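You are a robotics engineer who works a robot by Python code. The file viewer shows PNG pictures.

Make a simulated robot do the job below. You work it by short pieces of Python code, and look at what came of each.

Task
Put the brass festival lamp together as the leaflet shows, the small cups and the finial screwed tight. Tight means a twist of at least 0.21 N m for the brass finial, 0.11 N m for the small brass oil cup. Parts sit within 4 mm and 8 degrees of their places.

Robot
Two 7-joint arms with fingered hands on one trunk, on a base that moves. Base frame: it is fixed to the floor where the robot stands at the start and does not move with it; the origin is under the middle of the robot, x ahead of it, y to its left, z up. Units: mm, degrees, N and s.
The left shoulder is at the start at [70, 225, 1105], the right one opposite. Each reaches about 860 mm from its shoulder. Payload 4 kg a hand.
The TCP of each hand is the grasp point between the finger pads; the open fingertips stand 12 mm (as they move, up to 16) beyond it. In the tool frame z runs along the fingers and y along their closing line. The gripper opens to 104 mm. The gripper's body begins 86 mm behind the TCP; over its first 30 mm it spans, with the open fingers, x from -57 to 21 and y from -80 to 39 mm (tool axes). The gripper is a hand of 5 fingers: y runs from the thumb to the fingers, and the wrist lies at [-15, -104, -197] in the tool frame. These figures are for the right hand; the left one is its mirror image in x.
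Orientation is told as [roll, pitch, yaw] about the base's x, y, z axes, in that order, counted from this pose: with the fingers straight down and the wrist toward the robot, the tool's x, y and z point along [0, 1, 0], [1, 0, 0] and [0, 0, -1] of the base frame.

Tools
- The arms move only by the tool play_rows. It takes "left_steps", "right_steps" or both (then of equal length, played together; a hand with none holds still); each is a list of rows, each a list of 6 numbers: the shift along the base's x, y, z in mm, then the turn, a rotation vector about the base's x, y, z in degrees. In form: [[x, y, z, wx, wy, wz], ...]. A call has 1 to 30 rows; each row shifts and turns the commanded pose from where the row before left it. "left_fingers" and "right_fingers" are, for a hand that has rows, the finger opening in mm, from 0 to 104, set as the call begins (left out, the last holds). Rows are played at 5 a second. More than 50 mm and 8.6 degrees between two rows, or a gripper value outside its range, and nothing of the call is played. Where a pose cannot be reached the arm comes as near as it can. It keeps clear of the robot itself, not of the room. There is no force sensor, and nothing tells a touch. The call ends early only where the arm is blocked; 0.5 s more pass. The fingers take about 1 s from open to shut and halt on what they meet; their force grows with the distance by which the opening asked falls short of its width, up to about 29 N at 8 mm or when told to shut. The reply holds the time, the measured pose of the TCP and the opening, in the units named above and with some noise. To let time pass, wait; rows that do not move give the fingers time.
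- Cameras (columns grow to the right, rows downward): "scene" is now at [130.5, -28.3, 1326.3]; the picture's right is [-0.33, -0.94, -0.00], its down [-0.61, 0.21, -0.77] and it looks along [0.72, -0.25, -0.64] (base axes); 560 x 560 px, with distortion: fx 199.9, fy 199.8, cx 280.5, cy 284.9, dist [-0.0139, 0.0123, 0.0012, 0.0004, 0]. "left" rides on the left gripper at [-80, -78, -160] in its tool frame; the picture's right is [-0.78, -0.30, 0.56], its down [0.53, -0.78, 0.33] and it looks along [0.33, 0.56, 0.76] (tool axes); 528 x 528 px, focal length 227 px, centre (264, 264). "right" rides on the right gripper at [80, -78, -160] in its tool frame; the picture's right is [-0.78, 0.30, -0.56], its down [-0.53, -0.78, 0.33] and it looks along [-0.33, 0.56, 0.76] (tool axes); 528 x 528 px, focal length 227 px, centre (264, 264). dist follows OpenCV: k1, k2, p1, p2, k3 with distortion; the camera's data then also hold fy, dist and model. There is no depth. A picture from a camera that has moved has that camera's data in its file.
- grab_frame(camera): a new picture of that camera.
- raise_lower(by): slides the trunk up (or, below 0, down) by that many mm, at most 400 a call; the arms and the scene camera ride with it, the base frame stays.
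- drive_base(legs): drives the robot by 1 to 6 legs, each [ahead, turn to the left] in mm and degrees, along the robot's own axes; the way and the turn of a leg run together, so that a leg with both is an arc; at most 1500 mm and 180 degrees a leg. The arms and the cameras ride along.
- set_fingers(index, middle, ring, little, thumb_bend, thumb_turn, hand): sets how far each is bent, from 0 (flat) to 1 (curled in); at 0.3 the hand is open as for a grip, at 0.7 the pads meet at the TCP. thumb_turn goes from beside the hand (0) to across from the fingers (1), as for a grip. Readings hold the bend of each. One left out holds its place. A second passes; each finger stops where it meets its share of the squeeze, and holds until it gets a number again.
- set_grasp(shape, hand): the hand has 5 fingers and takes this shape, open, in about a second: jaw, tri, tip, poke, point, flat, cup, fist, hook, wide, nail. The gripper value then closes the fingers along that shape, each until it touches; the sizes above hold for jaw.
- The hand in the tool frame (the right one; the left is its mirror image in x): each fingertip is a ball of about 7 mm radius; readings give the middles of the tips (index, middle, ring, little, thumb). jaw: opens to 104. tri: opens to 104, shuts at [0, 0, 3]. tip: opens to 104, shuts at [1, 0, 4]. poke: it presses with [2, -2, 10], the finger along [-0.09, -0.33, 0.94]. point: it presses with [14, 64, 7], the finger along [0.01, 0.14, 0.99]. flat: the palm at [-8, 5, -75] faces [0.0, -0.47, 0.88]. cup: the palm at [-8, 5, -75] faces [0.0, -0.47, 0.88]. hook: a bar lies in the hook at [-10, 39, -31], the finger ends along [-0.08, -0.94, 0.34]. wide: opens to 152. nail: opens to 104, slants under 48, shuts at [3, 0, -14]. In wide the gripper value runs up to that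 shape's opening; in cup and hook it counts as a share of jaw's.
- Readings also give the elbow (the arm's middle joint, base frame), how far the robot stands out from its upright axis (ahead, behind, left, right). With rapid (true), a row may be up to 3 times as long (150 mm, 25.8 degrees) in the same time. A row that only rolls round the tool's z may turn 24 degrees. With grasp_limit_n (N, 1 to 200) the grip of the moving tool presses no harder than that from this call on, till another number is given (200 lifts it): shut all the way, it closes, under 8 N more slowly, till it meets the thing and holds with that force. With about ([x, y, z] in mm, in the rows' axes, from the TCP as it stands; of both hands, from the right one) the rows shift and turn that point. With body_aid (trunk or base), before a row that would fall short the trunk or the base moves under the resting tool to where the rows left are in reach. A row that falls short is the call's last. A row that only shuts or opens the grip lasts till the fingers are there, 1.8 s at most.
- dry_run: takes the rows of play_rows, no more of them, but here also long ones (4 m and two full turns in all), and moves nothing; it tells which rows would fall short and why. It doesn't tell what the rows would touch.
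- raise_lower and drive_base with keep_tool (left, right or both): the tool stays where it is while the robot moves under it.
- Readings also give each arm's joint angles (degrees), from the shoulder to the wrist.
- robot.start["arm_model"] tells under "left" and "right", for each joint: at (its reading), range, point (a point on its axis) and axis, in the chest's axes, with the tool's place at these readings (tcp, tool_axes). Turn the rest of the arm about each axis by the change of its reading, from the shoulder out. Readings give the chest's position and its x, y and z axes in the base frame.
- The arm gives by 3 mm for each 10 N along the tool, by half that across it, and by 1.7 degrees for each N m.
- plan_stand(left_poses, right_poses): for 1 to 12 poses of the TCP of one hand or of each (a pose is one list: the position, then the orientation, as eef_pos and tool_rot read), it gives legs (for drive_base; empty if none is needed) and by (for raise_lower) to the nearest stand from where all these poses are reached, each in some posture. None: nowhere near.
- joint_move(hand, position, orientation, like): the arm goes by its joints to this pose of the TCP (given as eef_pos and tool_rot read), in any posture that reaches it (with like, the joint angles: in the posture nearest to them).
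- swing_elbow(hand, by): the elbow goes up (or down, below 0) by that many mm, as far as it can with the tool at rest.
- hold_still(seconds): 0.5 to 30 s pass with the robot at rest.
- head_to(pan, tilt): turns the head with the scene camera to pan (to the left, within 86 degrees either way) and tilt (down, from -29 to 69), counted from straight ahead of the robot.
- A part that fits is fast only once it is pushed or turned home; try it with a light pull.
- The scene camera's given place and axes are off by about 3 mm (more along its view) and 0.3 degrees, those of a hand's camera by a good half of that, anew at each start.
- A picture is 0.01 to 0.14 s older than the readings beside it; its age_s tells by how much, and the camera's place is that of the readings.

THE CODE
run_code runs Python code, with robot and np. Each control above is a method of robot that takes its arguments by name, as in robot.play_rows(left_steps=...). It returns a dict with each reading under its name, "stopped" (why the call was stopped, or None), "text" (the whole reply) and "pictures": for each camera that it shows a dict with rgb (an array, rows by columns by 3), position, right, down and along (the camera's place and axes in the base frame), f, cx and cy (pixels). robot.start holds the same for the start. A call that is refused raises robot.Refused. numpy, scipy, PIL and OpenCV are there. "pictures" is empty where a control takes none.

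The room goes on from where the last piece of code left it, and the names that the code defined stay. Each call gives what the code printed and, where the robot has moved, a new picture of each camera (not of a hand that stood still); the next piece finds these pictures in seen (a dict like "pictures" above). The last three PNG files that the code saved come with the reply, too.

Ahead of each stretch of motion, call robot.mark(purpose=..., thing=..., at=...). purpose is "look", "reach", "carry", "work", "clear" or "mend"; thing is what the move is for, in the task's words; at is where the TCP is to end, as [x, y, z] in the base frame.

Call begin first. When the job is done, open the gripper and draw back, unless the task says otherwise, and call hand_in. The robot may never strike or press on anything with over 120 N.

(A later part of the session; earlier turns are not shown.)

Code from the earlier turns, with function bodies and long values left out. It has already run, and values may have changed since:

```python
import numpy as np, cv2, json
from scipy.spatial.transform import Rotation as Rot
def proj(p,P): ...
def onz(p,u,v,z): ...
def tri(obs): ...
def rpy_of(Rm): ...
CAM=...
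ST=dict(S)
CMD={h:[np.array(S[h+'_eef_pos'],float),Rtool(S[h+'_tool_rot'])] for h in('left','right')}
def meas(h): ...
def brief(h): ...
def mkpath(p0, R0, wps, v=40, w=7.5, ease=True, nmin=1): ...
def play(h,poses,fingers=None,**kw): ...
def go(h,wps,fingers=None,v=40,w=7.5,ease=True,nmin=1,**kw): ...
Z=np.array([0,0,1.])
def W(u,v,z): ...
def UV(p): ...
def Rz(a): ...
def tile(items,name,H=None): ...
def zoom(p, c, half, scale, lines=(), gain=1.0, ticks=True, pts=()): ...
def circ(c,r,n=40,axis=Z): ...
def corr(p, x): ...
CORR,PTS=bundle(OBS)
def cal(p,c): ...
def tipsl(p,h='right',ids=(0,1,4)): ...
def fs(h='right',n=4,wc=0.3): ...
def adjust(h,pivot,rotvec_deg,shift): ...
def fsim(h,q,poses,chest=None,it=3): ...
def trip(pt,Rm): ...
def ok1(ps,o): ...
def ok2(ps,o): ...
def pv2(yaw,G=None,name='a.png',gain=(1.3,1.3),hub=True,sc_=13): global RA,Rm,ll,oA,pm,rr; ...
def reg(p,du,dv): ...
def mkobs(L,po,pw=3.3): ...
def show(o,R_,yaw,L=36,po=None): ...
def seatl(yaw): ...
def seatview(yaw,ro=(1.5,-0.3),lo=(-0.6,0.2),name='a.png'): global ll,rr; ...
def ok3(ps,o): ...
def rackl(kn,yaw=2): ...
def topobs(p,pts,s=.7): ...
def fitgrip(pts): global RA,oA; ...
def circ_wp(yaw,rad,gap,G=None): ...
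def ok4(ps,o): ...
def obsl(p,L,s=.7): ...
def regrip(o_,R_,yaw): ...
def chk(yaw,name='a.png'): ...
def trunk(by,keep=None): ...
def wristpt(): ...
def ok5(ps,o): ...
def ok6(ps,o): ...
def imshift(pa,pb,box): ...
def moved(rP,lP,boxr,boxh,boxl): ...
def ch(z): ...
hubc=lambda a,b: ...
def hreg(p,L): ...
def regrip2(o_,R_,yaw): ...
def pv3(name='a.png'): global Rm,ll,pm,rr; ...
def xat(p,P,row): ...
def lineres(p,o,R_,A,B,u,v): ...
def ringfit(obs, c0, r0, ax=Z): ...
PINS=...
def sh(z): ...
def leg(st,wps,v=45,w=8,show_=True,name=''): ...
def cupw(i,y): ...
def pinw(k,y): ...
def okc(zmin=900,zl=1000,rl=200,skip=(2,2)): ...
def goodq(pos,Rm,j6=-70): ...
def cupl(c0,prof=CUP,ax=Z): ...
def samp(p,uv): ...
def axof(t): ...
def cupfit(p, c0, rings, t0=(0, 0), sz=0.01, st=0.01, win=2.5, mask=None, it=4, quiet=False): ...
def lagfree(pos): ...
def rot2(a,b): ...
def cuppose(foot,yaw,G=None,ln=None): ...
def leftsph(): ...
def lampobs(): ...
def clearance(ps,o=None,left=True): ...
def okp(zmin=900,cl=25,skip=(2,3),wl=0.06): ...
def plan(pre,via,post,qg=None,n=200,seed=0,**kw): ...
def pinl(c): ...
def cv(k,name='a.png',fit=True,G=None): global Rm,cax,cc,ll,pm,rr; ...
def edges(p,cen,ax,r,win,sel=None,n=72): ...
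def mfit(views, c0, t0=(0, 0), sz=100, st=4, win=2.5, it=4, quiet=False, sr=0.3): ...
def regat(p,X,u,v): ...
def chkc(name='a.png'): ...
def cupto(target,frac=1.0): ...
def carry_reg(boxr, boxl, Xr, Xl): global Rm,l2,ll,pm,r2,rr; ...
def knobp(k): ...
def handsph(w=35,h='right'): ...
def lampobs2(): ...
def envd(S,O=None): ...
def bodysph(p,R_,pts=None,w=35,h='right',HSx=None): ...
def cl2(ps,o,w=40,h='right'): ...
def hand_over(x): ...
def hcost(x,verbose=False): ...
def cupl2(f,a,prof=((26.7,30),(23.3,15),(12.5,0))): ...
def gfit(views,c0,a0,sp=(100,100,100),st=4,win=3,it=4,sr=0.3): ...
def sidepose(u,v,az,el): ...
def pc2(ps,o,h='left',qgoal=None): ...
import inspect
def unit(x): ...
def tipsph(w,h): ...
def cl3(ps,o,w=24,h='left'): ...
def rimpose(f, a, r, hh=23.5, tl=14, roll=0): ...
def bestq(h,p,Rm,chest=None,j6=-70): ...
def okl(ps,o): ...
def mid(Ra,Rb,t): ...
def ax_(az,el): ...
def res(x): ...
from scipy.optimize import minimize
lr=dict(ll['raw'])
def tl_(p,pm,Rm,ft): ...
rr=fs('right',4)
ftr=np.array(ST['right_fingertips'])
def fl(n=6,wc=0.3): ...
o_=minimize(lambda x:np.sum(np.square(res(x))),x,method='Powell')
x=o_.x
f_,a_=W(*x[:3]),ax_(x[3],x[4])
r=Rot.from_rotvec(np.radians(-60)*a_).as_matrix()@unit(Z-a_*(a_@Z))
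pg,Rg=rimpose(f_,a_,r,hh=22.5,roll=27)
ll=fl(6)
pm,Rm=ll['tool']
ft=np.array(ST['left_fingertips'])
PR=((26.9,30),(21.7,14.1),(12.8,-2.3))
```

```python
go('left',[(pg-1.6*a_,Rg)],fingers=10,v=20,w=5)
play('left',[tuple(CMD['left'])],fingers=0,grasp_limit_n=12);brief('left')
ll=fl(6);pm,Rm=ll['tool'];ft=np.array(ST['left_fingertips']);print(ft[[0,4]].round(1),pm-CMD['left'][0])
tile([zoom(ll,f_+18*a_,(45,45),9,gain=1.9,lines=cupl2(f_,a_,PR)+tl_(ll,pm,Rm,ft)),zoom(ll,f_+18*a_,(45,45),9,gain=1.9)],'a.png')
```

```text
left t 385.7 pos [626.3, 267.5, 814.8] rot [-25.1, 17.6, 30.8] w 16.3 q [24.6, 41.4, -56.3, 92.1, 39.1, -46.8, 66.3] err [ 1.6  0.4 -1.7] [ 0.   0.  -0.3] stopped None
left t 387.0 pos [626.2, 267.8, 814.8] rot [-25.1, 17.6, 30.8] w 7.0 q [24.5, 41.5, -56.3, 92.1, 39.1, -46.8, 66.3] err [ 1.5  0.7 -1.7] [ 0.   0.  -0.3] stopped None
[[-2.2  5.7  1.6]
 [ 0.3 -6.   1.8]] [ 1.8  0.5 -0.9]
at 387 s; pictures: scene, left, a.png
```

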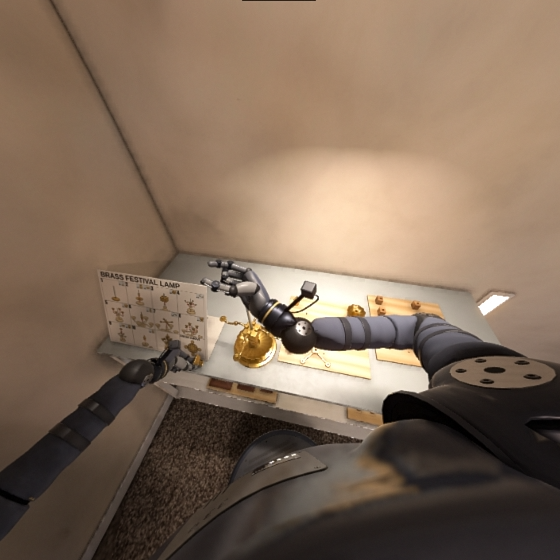

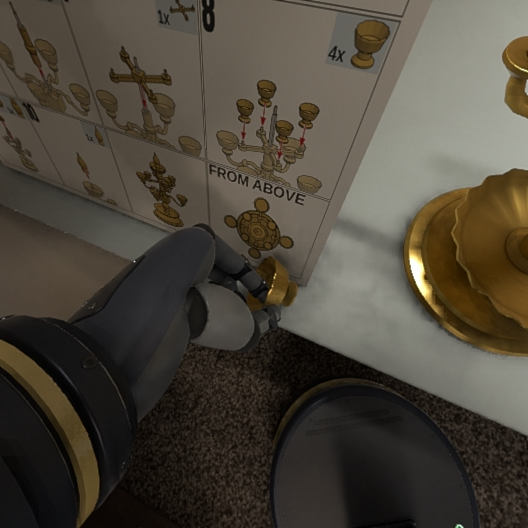

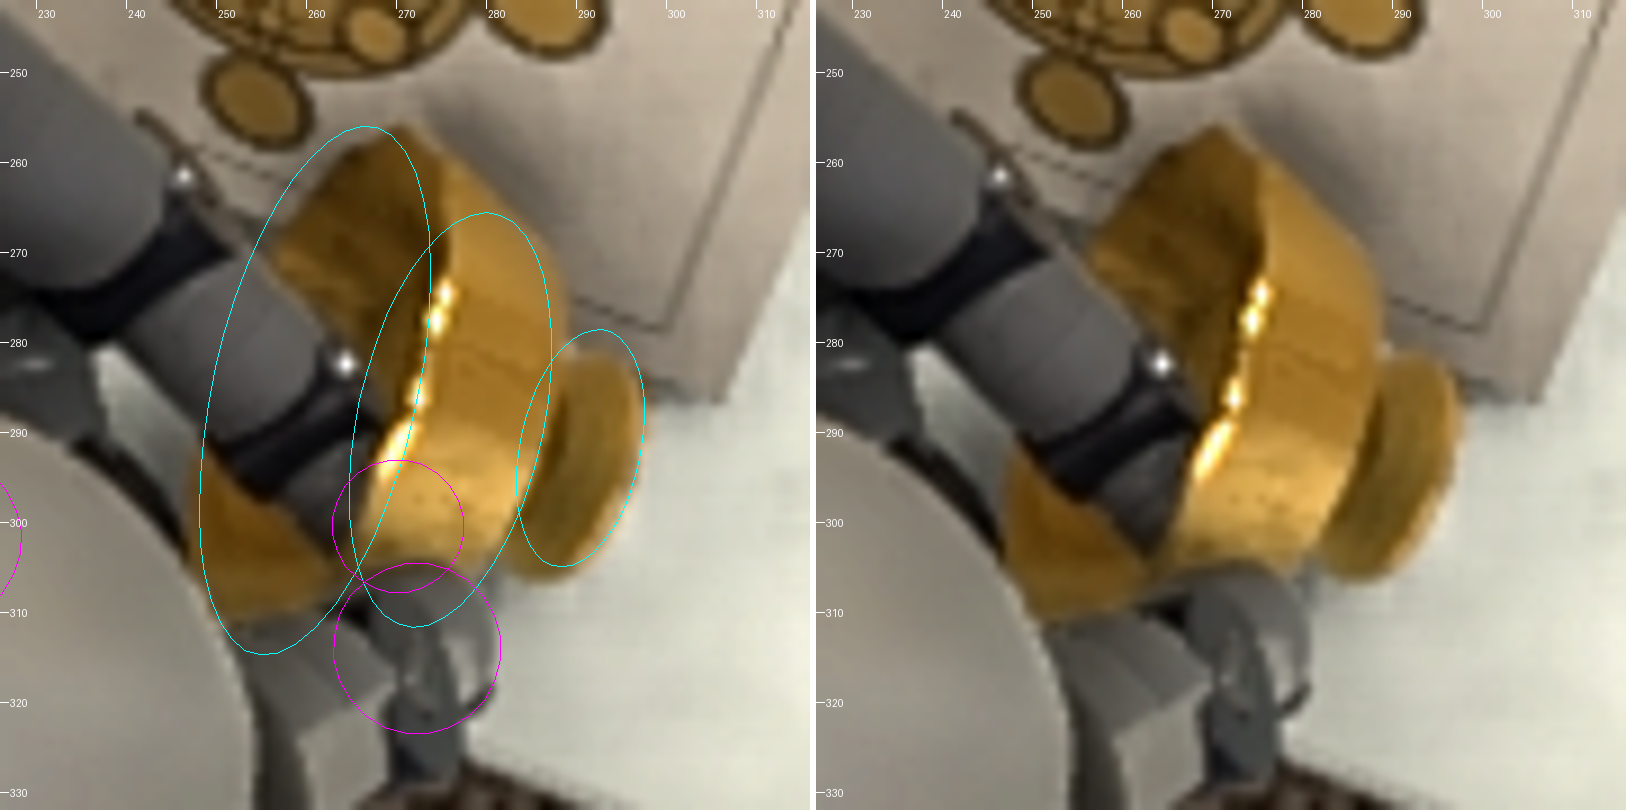

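```python
l0=ll
p,Rm=CMD['left'];robot.mark(purpose='mend',thing='large oil cup',at=[float(v) for v in p+25*Z])
go('left',[(p+25*Z,Rm)],v=7,w=5)
ll=fl(6);pm,Rm=ll['tool'];ft=np.array(ST['left_fingertips']);print(ft[[0,4]].round(1),pm-CMD['left'][0])
tile([zoom(l0,(275,290),(45,45),9,gain=1.9),zoom(ll,(275,290),(45,45),9,gain=1.9)],'a.png')
```

```text
left t 388.3 pos [627.0, 267.6, 840.7] rot [-25.1, 17.6, 30.8] w 6.4 q [25.2, 43.2, -55.2, 96.4, 39.7, -50.1, 67.6] err [ 2.3  0.5 -0.8] [ 0.   0.  -0.3] stopped None
[[-2.2  5.7  1.6]
 [-0.3 -4.7  0.5]] [ 1.6  0.5 -0.8]
at 388 s; pictures: scene, left, a.png
```

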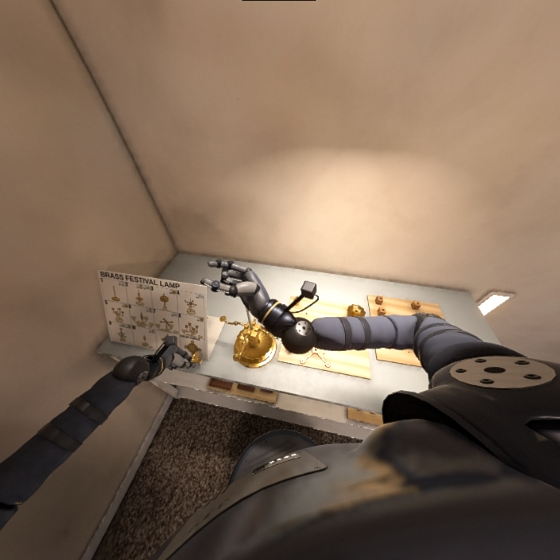

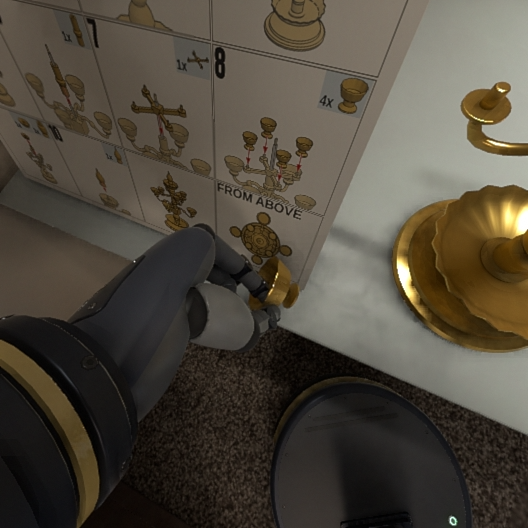

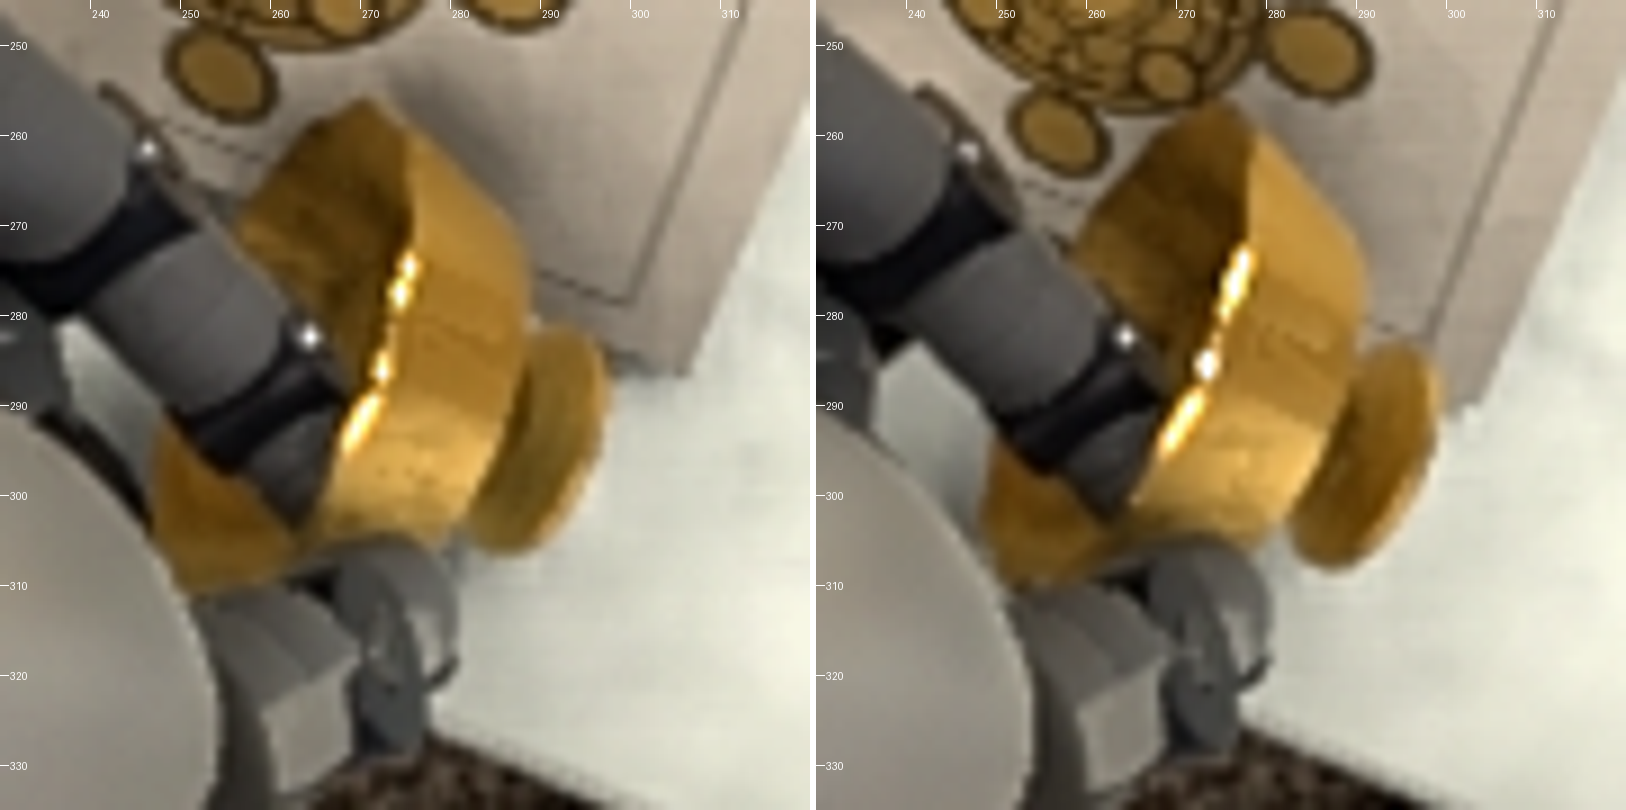

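```python
def handfit(p,obs,f0,a0,h='left',PR=PR,wp=0.5):
    pm,Rm=p['tool'];ft=np.array(ST[h+'_fingertips']);pin=pm+Rm@(ft[0]*0.55+ft[4]*0.45)
    e1=unit(np.cross(a0,Rm[:,1]));e2=np.cross(a0,e1)
    def pose(y):
        a=unit(a0+np.radians(y[3])*e1+np.radians(y[4])*e2);return f0+18*a0+y[:3]-18*a,a
    def rs(y):
        f,a=pose(y);L=[proj(p,circ(f+hh*a,r,1500,a)) for r,hh in PR];c=pin-f;hh=c@a;rad=np.linalg.norm(c-hh*a)
        return [np.linalg.norm(L[k]-np.array(q),axis=1).min() for k,q in obs]+[(rad-(21.2+(hh-14.1)*0.32))*wp]
    o=minimize(lambda y:np.sum(np.square(rs(y))),np.zeros(5),method='Powell');f,a=pose(o.x);c=pin-f
    print('res',np.round(rs(o.x),1),'pinch h',round(c@a,1));return f,a
obs=[(0,(273.5,255.5)),(0,(278,262)),(0,(277.3,274)),(0,(273.3,285)),(0,(269,294)),(0,(265,301)),(0,(252.5,310.3)),(0,(248,303)),(0,(249.2,295)),(0,(259.5,269)),(0,(266.5,260)),(1,(291,277)),(1,(288.7,288)),(1,(284.5,299)),(1,(289,269.5)),(2,(295.5,282.7)),(2,(299.5,290)),(2,(297,299)),(2,(288,308.3)),(2,(293,305))]
fh,ah=handfit(ll,obs,f_+25*Z,a_)
pm,Rm=ll['tool'];GL=(Rm.T@(fh-pm),Rm.T@ah);print(GL,UV(ah))
tile([zoom(ll,(275,290),(45,45),9,gain=1.9,lines=cupl2(fh,ah,PR)+tl_(ll,pm,Rm,ft))],'a.png')
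def uppose(foot,yaw,G):
    # cup upright, tool y at the table yaw
    R_=rot2(G[1],Z);y=R_[:,1];R_=Rz(yaw-11.8-np.degrees(np.arctan2(y[1],y[0])))@R_;return (foot-R_@G[0],R_)
for yaw in(-30,-15,0,15,30):
    p,R_=uppose(PINS['left']-5*Z,yaw,GL);x_=bestq('left',p,R_);print(yaw,UV(p).round(),rpy_of(R_).round(),'cam',UV(p+R_@CAM['left']['p']).round(),x_[0].round(),x_[1][3].round(),cl3([(p,R_)],[x_],18).T[0])
```

```text
res [ 0.1  0.6  0.1  0.3  0.2  0.1  0.3  0.3  0.1  0.   0.1  0.4  0.2  0.8  0.   0.2  0.1  0.1  0.3  0.1 -0.3] pinch h 20.7
(array([-11.2,  13.7,  27.3]), array([ 0.3,  0.4, -0.9])) [-0.   0.9  0.5]
-30 [680. 323. 960.] [ 22. -23. -42.] cam [ 511.  266. 1038.] [ 12.  16. -28. 104.  36. -44. -39.] [ 200.  341. 1024.] [ 11. 180.  28. 162.]
-15 [678. 317. 960.] [ 22. -23. -27.] cam [ 529.  218. 1038.] [  68.   34. -110.  108.  -13.  -50.   76.] [ 305.  509. 1222.] [ 11. 151.  38. 162.]
0 [677. 310. 960.] [ 22. -23. -12.] cam [ 558.  176. 1038.] [  66.   26. -109.  107.   -9.  -70.   80.] [ 336.  485. 1205.] [ 11. 122.  45. 162.]
15 [678. 304. 960.] [ 22. -23.   3.] cam [ 598.  144. 1038.] [ 27.  15. -64. 103. -28. -77.  48.] [ 269.  368. 1049.] [ 11. 102.  48. 162.]
30 [680. 298. 960.] [ 22. -23.  18.] cam [ 644.  123. 1038.] [ 27.   5. -63.  95. -36. -89.  53.] [ 300.  320. 1042.] [ 11.  59.  50. 162.]
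at 388 s; pictures: a.png
```

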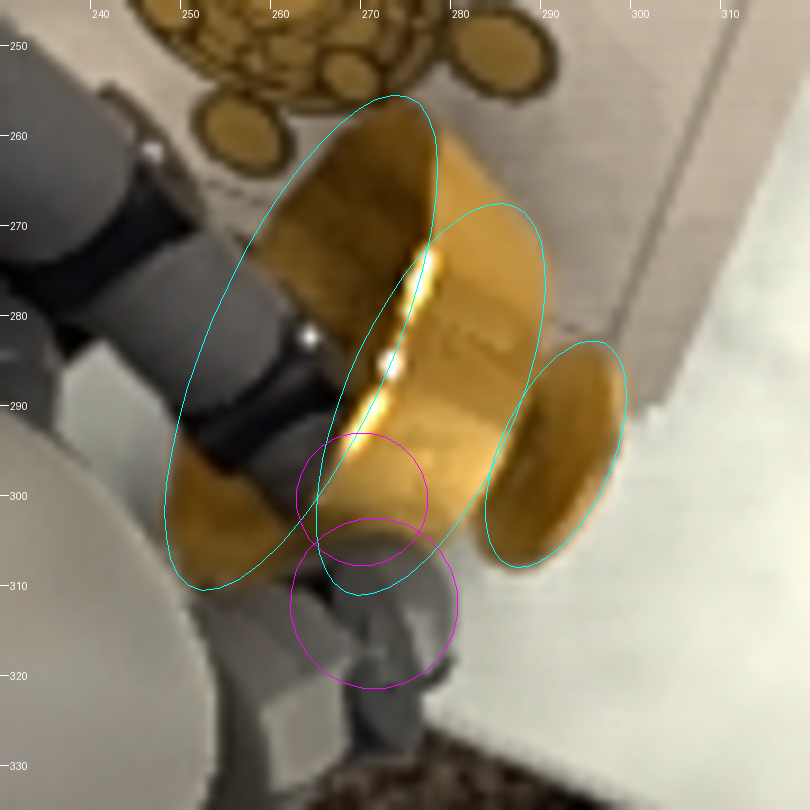

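```python
lA=ll;lA0=l0
tgt=uppose(PINS['left']+W(0,2,0)+20*Z,-8,GL)
p0,R0=CMD['left'];q0=np.array(ST['left_joint angles'])
wps=[(W(575,365,905),mid(R0,tgt[1],.4)),(W(620,330,980),mid(R0,tgt[1],.85)),tgt]
ps=mkpath(p0,R0,wps,22,5.5);o=fsim('left',q0,ps)
print(len(ps),o[-1][0].round(),max(x_[2] for x_ in o),max(x_[0][5] for x_ in o));print(cl3(ps,o,18))
def cupsph(p,R_,G):
    f,a=p+R_@G[0],R_@G[1];return np.r_[[np.r_[q,1.5] for r,hh in PR for q in circ(f+hh*a,r,16,a)]]
cd=np.array([[d.min() for d in envd(cupsph(p,R_,GL))] for p,R_ in ps]).round().T;print(cd)
if cd.min()>9 and cl3(ps,o,18).min()>12:
    robot.mark(purpose='carry',thing='large oil cup',at=[float(v) for v in tgt[0]])
    play('left',ps);brief('left');ll=fl(6);pm,Rm=ll['tool'];ft=np.array(ST['left_fingertips']);print(ft[[0,4]].round(1))
    k='left';fh,ah=pm+Rm@GL[0],Rm@GL[1]
    tile([zoom(ll,PINS[k]+22*Z,(50,50),8,gain=1.7,lines=cupl2(fh,ah,PR)+pinl(PINS[k])),zoom(lA,PINS[k],(33,33),12,gain=1.7,lines=pinl(PINS[k]))],'a.png')
```

```text
16 [ 39.  32. -71. 111.  -8. -57.  43.] 0.1699984790755306 -50.80550713199045
[[139. 136. 124. 113. 104.  96.  88.  81.  75.  70.  67.  65.  60.  46.  37.  36.]
 [235. 231. 228. 226. 224. 223. 219. 210. 202. 195. 189. 182. 174. 160. 145. 138.]
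 [ 40.  43.  46.  49.  52.  56.  57.  57.  58.  59.  61.  63.  62.  52.  46.  46.]
 [ 52.  64.  76.  88.  99. 110. 120. 131. 142. 152. 163. 175. 183. 185. 186. 187.]]
[[112. 111. 110. 106.  97.  87.  76.  65.  55.  48.  42.  39.  33.  17.  12.  15.]
 [ 17.  19.  22.  25.  28.  31.  32.  32.  32.  33.  35.  39.  38.  29.  25.  26.]
 [ 29.  40.  52.  63.  75.  86.  98. 111. 123. 136. 149. 161. 171. 174. 177. 179.]]
left t 391.9 pos [728.0, 170.0, 983.3] rot [22.0, -23.1, -19.6] w 6.5 q [38.7, 31.5, -71.2, 111.1, -8.2, -56.6, 42.8] err [ 0.7 -0.7 -1.9] [0.1 0.1 0.2] stopped None
[[-2.2  5.7  1.6]
 [-0.3 -4.7  0.5]]
at 392 s; pictures: scene, left, a.png
```

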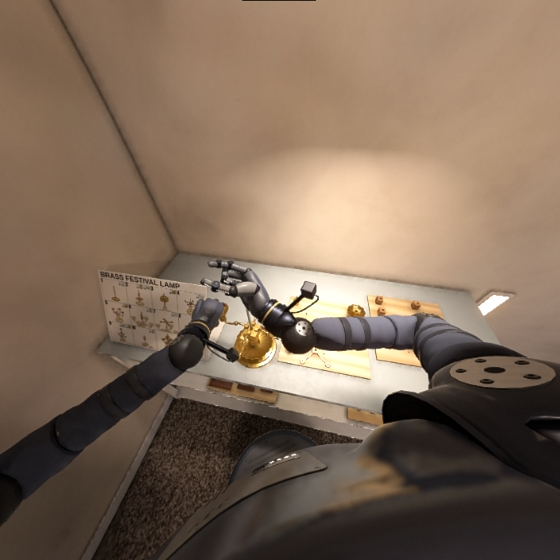

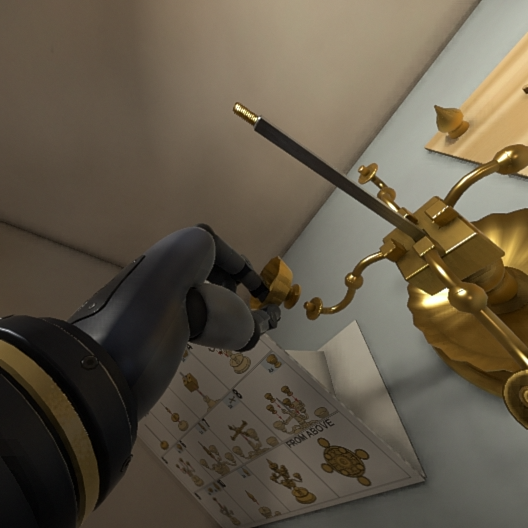

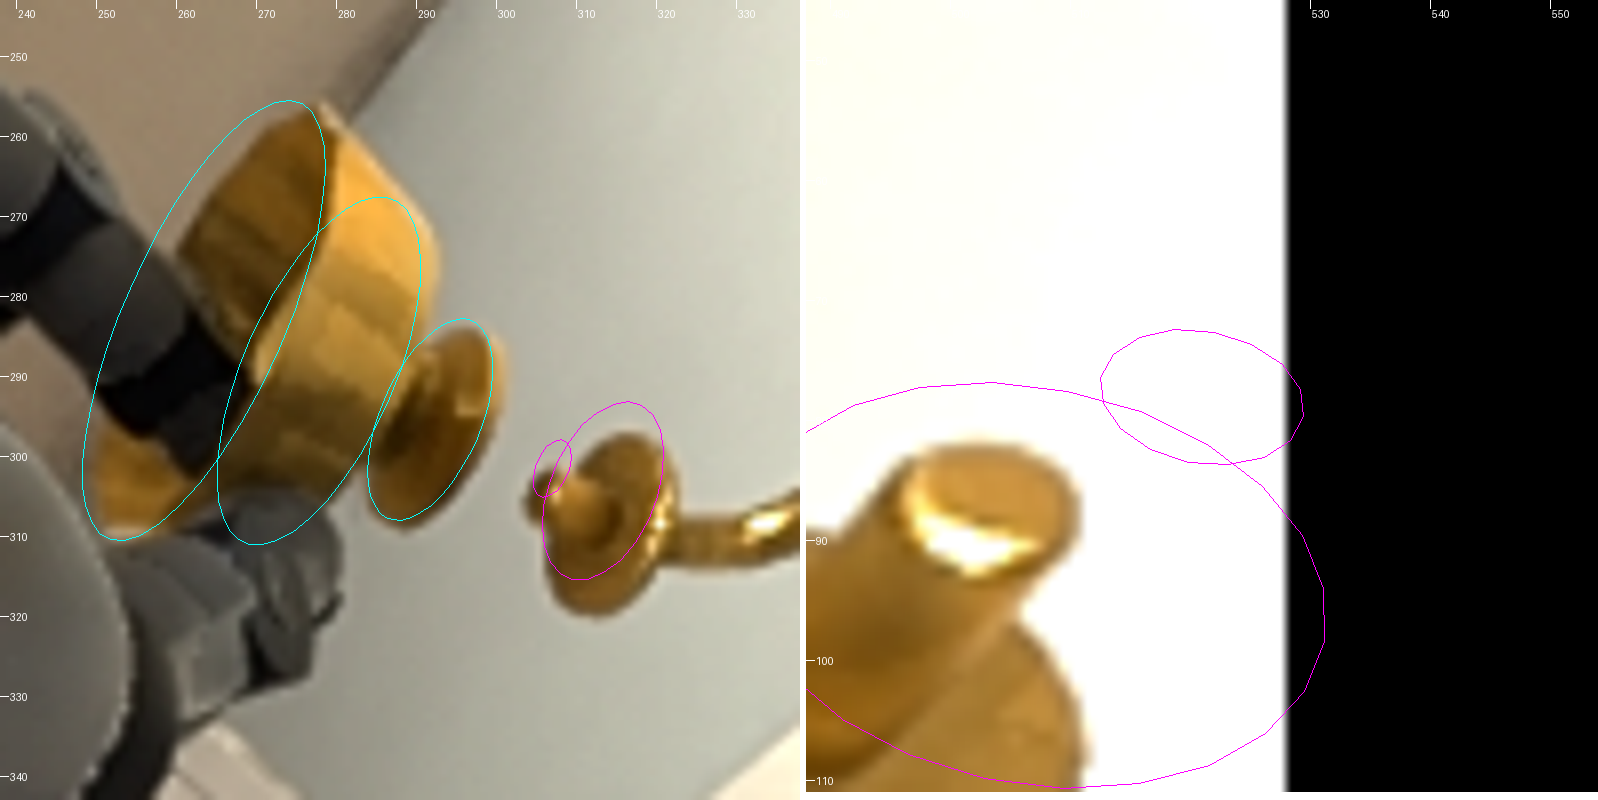

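```python
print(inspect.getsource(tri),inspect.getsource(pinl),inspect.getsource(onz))
tile([zoom(ll,(300,300),(28,28),15,gain=1.9),zoom(lA,(490,103),(36,36),11,gain=1.2)],'a.png')
tile([zoom(ll,(272,285),(34,34),13,gain=1.9)],'b.png')
```

```text
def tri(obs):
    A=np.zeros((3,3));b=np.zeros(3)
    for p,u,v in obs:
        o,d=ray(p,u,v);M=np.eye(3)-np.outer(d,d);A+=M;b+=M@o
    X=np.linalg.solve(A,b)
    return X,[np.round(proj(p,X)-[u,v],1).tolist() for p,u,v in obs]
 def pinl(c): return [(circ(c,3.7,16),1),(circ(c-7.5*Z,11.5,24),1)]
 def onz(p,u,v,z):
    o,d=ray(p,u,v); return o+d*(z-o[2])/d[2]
at 392 s; pictures: a.png, b.png
```

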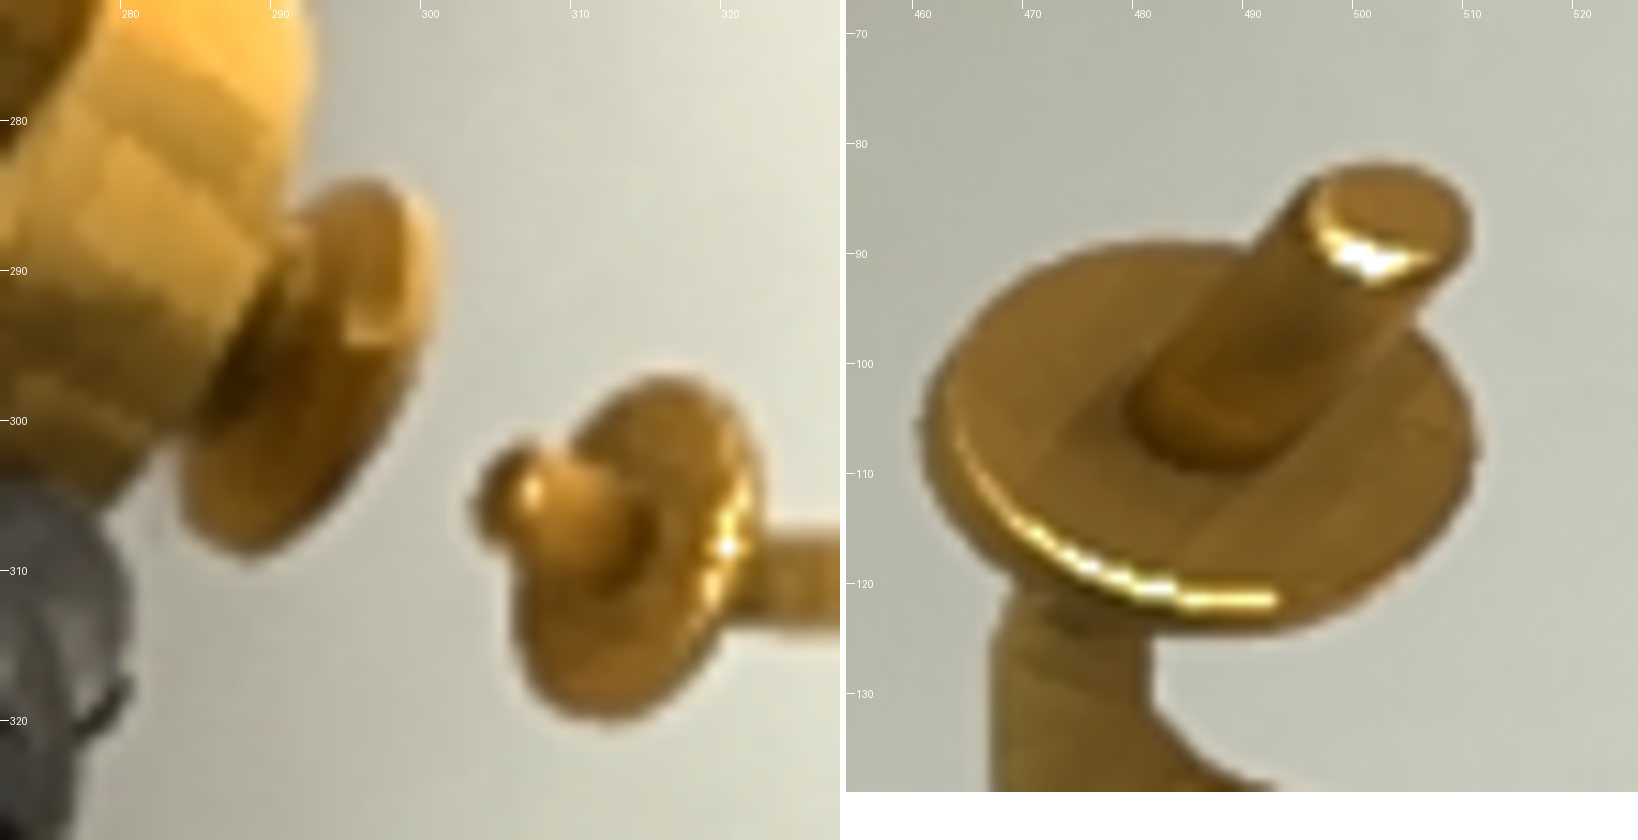

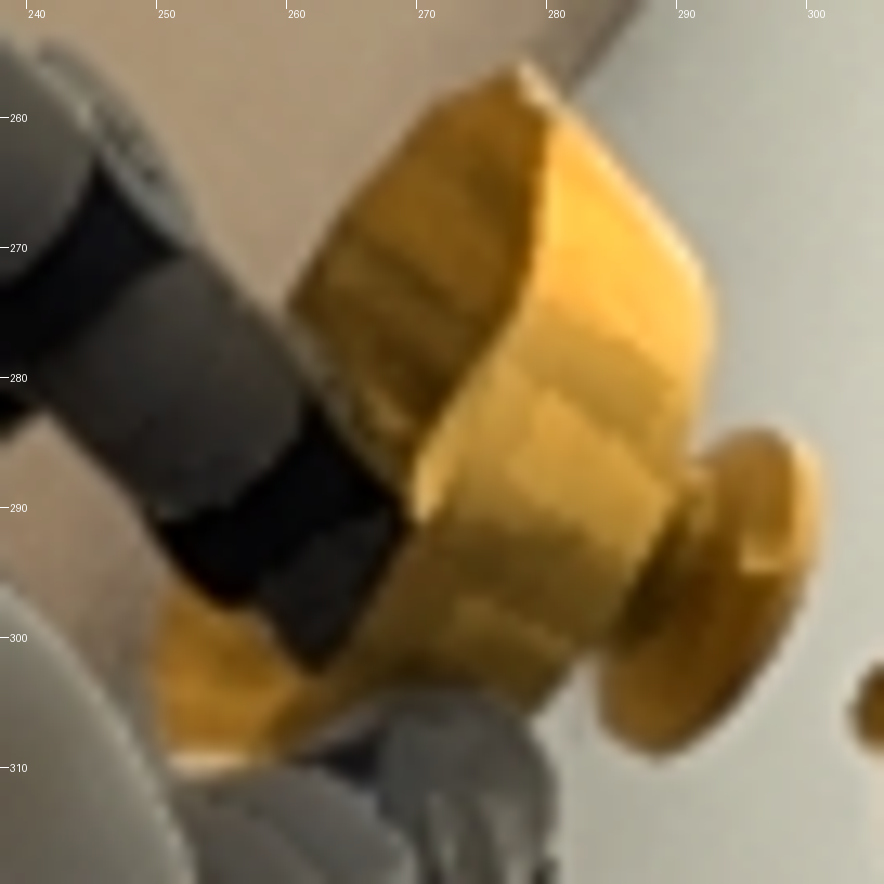

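```python
D,e=tri([(ll,314.6,308.6),(lA,486,106.8)]);print(UV(D),e)
Tp,e=tri([(ll,306,305.2),(lA,503.5,86)]);print(UV(Tp),e)
for z in(932,934.5,937):print(z,UV(onz(ll,314.6,308.6,z)),UV(onz(lA,486,106.8,z)))
obs=[(0,(277.5,255.8)),(0,(280,262)),(0,(278.6,273)),(0,(273,282.5)),(0,(269.5,291)),(0,(264,300)),(0,(252.5,309.7)),(0,(249.3,303)),(0,(250.6,297)),(0,(261,273)),(0,(271.5,259)),(1,(293.2,277)),(1,(290,288)),(1,(284.5,299)),(1,(291.5,270.5)),(1,(280,305)),(2,(296.5,283.7)),(2,(301.3,290)),(2,(298.7,299)),(2,(288.5,309.3)),(2,(294.5,305.3)),(2,(283.9,304))]
fh,ah=handfit(ll,obs,pm+Rm@GL[0],Rm@GL[1]);print(UV(fh),UV(ah)*57.3,Rm.T@(fh-pm),Rm.T@ah*57.3,GL[0],GL[1]*57.3)
print('foot bottom',UV(fh-2.3*ah), 'dist',np.linalg.norm(fh-ll['position']),np.linalg.norm(D-ll['position']))
```

```text
[700.2 314.2 929.9] [[1.1, 0.8], [1.6, -2.9]]
[700.4 314.6 940.5] [[0.9, 0.6], [1.6, -2.6]]
932 [699.7 313.3 932. ] [694.9 315.8 932. ]
934.5 [696.7 311.2 934.5] [691.3 317.2 934.5]
937 [693.7 309.  937. ] [687.7 318.5 937. ]
res [ 0.1  0.4  0.4  1.3  0.5  0.1  0.4  0.1  0.4  0.6  0.3  1.1  0.7  0.7  0.1  0.5  1.1  0.1  0.   0.   0.1  1.5 -0.3] pinch h 20.0
[700.7 311.2 961.7] [ 4.4 -0.6 57.1] [-12.2  11.7  27.1] [ 19.   26.6 -47.1] [-11.2  13.7  27.3] [ 19.7  22.6 -48.8]
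foot bottom [700.5 311.3 959.4] dist 218.3059057716677 235.75955483232437
at 392 s; pictures: none, as the robot has not moved
```

```python
GL=(Rm.T@(fh-pm),Rm.T@ah);PT=W(700.0,313.9,940.7)
fb=fh-2.3*ah
tg=adjust('left',fb,np.degrees(Rot.from_matrix(rot2(ah,Z)).as_rotvec()),PT+2.5*Z-fb)
robot.mark(purpose='carry',thing='large oil cup',at=[float(v) for v in tg[0]])
go('left',[tg],v=6,w=2)
lB=ll;ll=fl(6);pm,Rm=ll['tool'];fh,ah=pm+Rm@GL[0],Rm@GL[1];print(UV(fh-2.3*ah-PT),UV(ah)*57.3)
def pl_(PT):return [(circ(PT,3.3,16),1),(circ(PT-10.5*Z,12,24),1)]
tile([zoom(ll,PT+12*Z,(40,40),10,gain=1.8,lines=cupl2(fh,ah,PR)+pl_(PT)),zoom(ll,PT,(25,25),16,gain=1.9)],'a.png')
```

```text
left t 393.8 pos [726.8, 172.7, 966.7] rot [22.1, -27.6, -19.7] w 6.5 q [34.3, 32.6, -71.0, 109.1, -17.9, -50.6, 49.1] err [ 1.3 -1.3 -0.3] [0.2 0.1 0.2] stopped None
[-0.3  0.1  3.4] [ 0.  -0.1 57.3]
at 394 s; pictures: scene, left, a.png
```

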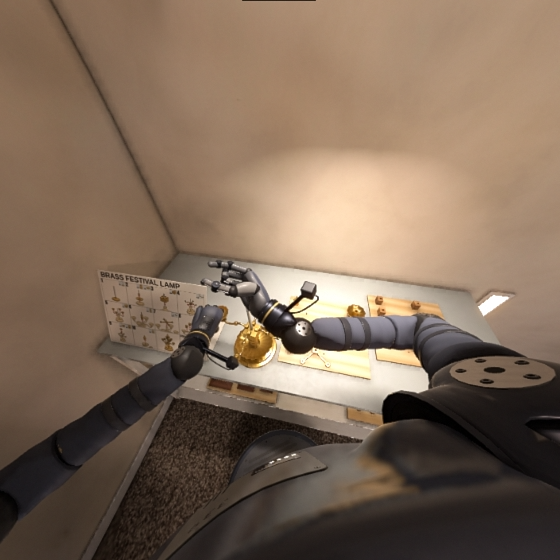

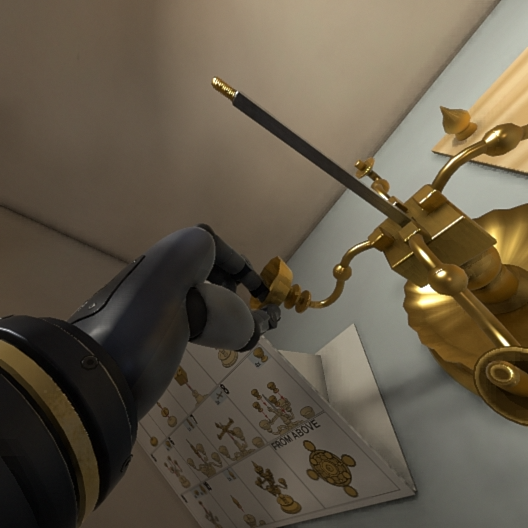

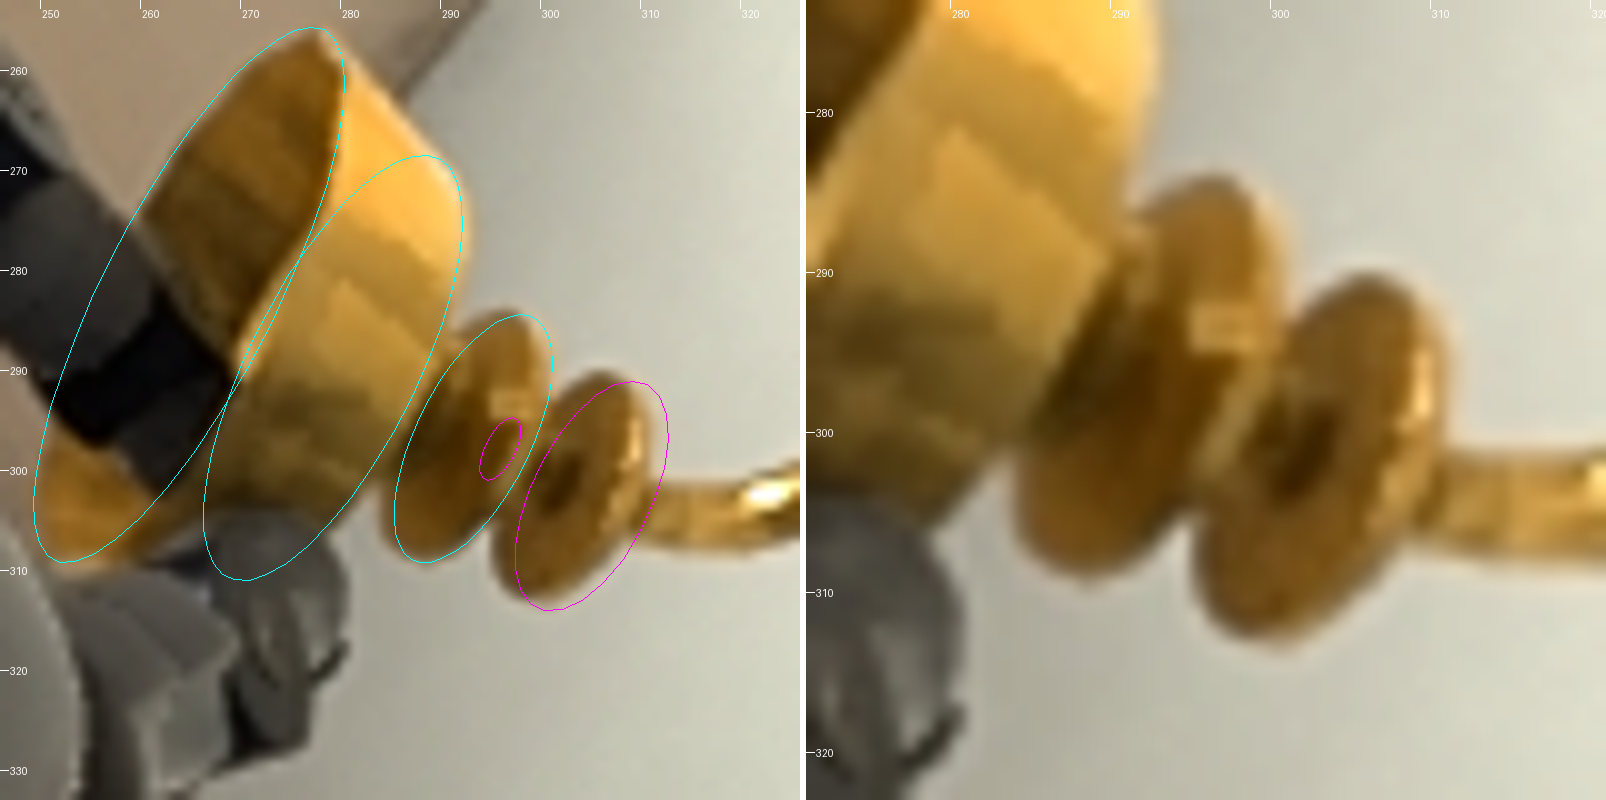

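```python
lC=ll;p,R_=CMD['left']
go('left',[(p-8*Z,R_)],v=2.7,w=2)
ll=fl(6);pm,Rm=ll['tool'];fh,ah=pm+Rm@GL[0],Rm@GL[1];print(UV(fh-2.3*ah-PT),UV(ah)*57.3,np.round(ST['left_fingertips'],1)[[0,4]])
tile([zoom(lC,(280,288),(36,36),11,gain=1.8),zoom(ll,(280,288),(36,36),11,gain=1.8,lines=cupl2(fh,ah,PR))],'a.png')
```

```text
left t 394.7 pos [726.9, 172.8, 958.0] rot [22.1, -27.6, -19.7] w 6.5 q [33.5, 32.1, -71.0, 107.7, -19.2, -49.5, 49.7] err [ 1.4 -1.2 -1. ] [0.2 0.1 0.2] stopped None
[-0.1 -0.1 -5.5] [-0.  -0.1 57.3] [[-2.2  5.7  1.6]
 [-0.3 -4.7  0.5]]
at 395 s; pictures: scene, left, a.png
```

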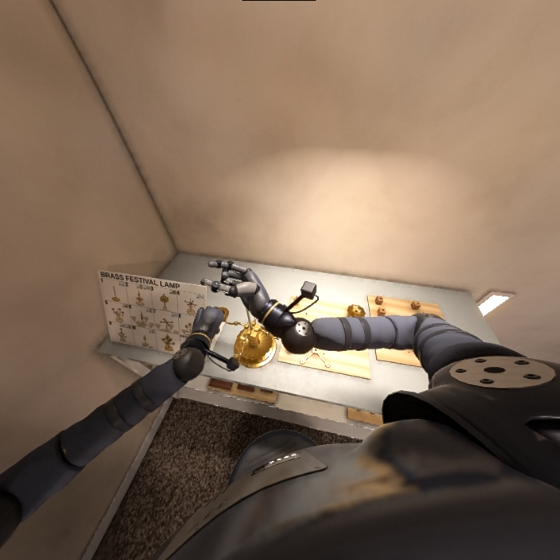

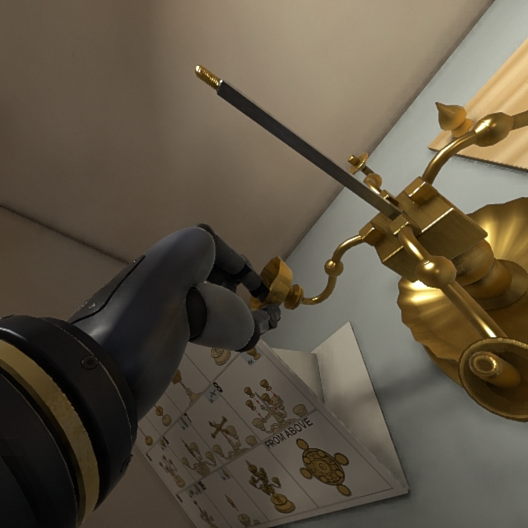

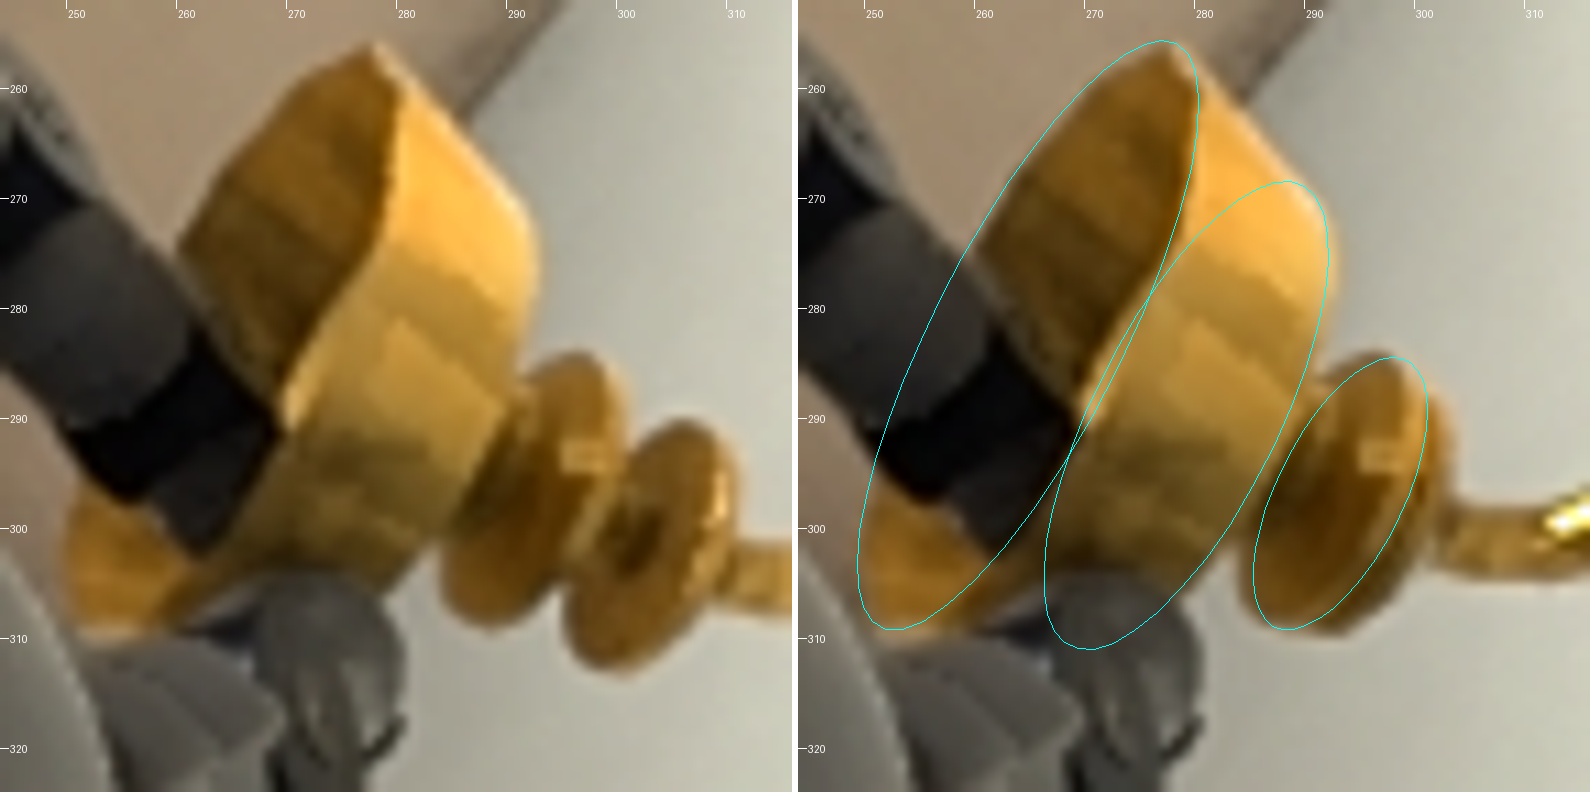

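```python
lC=ll;p,R_=CMD['left'];robot.mark(purpose='work',thing='large oil cup',at=[float(v) for v in p-3.5*Z])
go('left',[(p-3.5*Z,R_)],v=1.8,w=2)
ll=fl(6);pm,Rm=ll['tool'];fh,ah=pm+Rm@GL[0],Rm@GL[1];print(UV(fh-2.3*ah-PT),UV(ah)*57.3,np.round(ST['left_fingertips'],1)[[0,4]])
tile([zoom(lC,(285,288),(36,36),11,gain=1.8,lines=[]),zoom(ll,(285,288),(36,36),11,gain=1.8,lines=cupl2(fh,ah,PR))],'a.png')
```

```text
left t 395.9 pos [727.1, 172.4, 955.4] rot [22.1, -27.6, -19.7] w 6.6 q [33.2, 32.0, -70.9, 107.2, -19.7, -49.0, 50.0] err [ 1.6 -1.6 -0.1] [0.2 0.1 0.2] stopped None
[-0.2 -0.1 -8.6] [-0.  -0.1 57.3] [[-2.2  5.7  1.6]
 [-0.3 -4.7  0.5]]
at 396 s; pictures: scene, a.png
```

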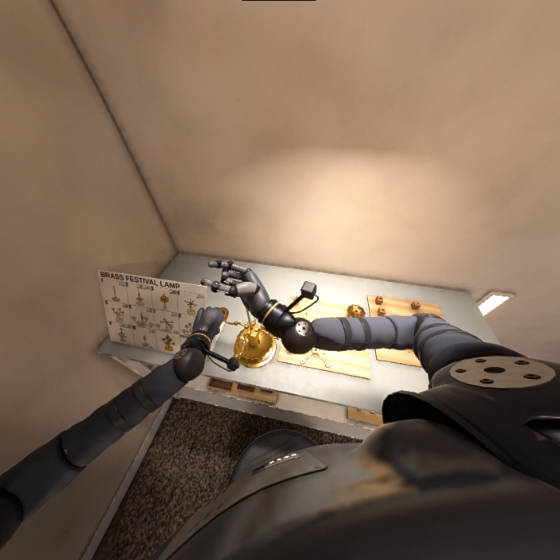

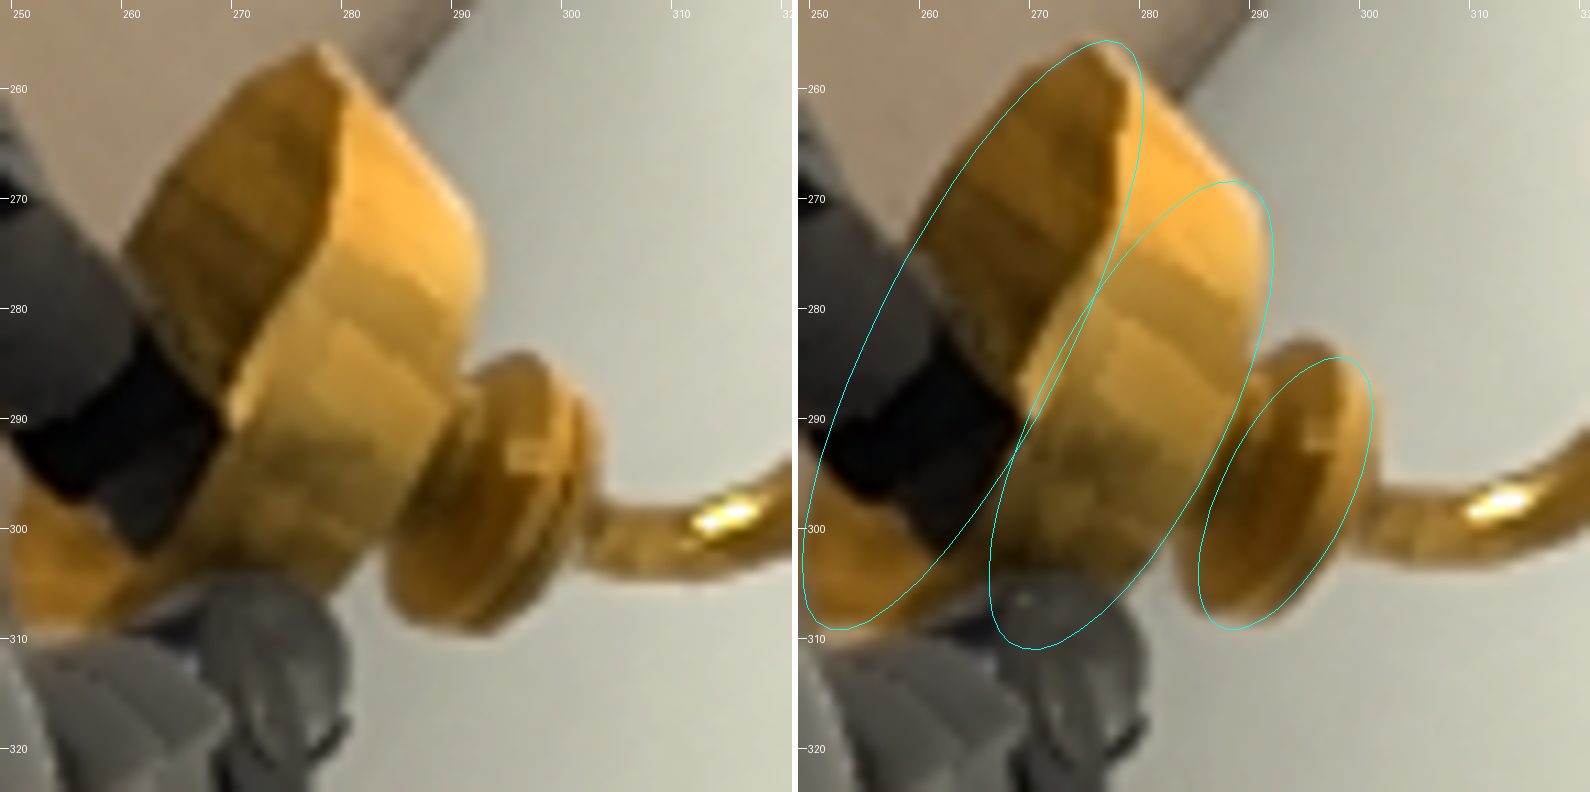

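```python
lC=ll;p,R_=CMD['left'];pseat=(p.copy(),R_.copy())
go('left',[(p+5*Z,R_)],v=2.5,w=2)
ll=fl(6);pm,Rm=ll['tool'];fh,ah=pm+Rm@GL[0],Rm@GL[1];print(UV(fh-2.3*ah-PT),UV(ah)*57.3,np.round(ST['left_fingertips'],1)[[0,4]])
tile([zoom(lC,(290,288),(40,36),10,gain=1.8,lines=[]),zoom(ll,(290,288),(40,36),10,gain=1.8,lines=cupl2(fh,ah,PR))],'a.png')
```

```text
left t 396.8 pos [726.9, 173.1, 957.8] rot [21.9, -27.6, -19.6] w 6.6 q [33.5, 32.1, -70.8, 107.8, -19.0, -49.5, 49.5] err [ 1.4 -0.9 -2.7] [0.  0.2 0.2] stopped None
[-0.4 -0.4 -5. ] [ 0.   0.  57.3] [[-2.2  5.7  1.6]
 [-0.3 -4.7  0.5]]
at 397 s; pictures: scene, left, a.png
```

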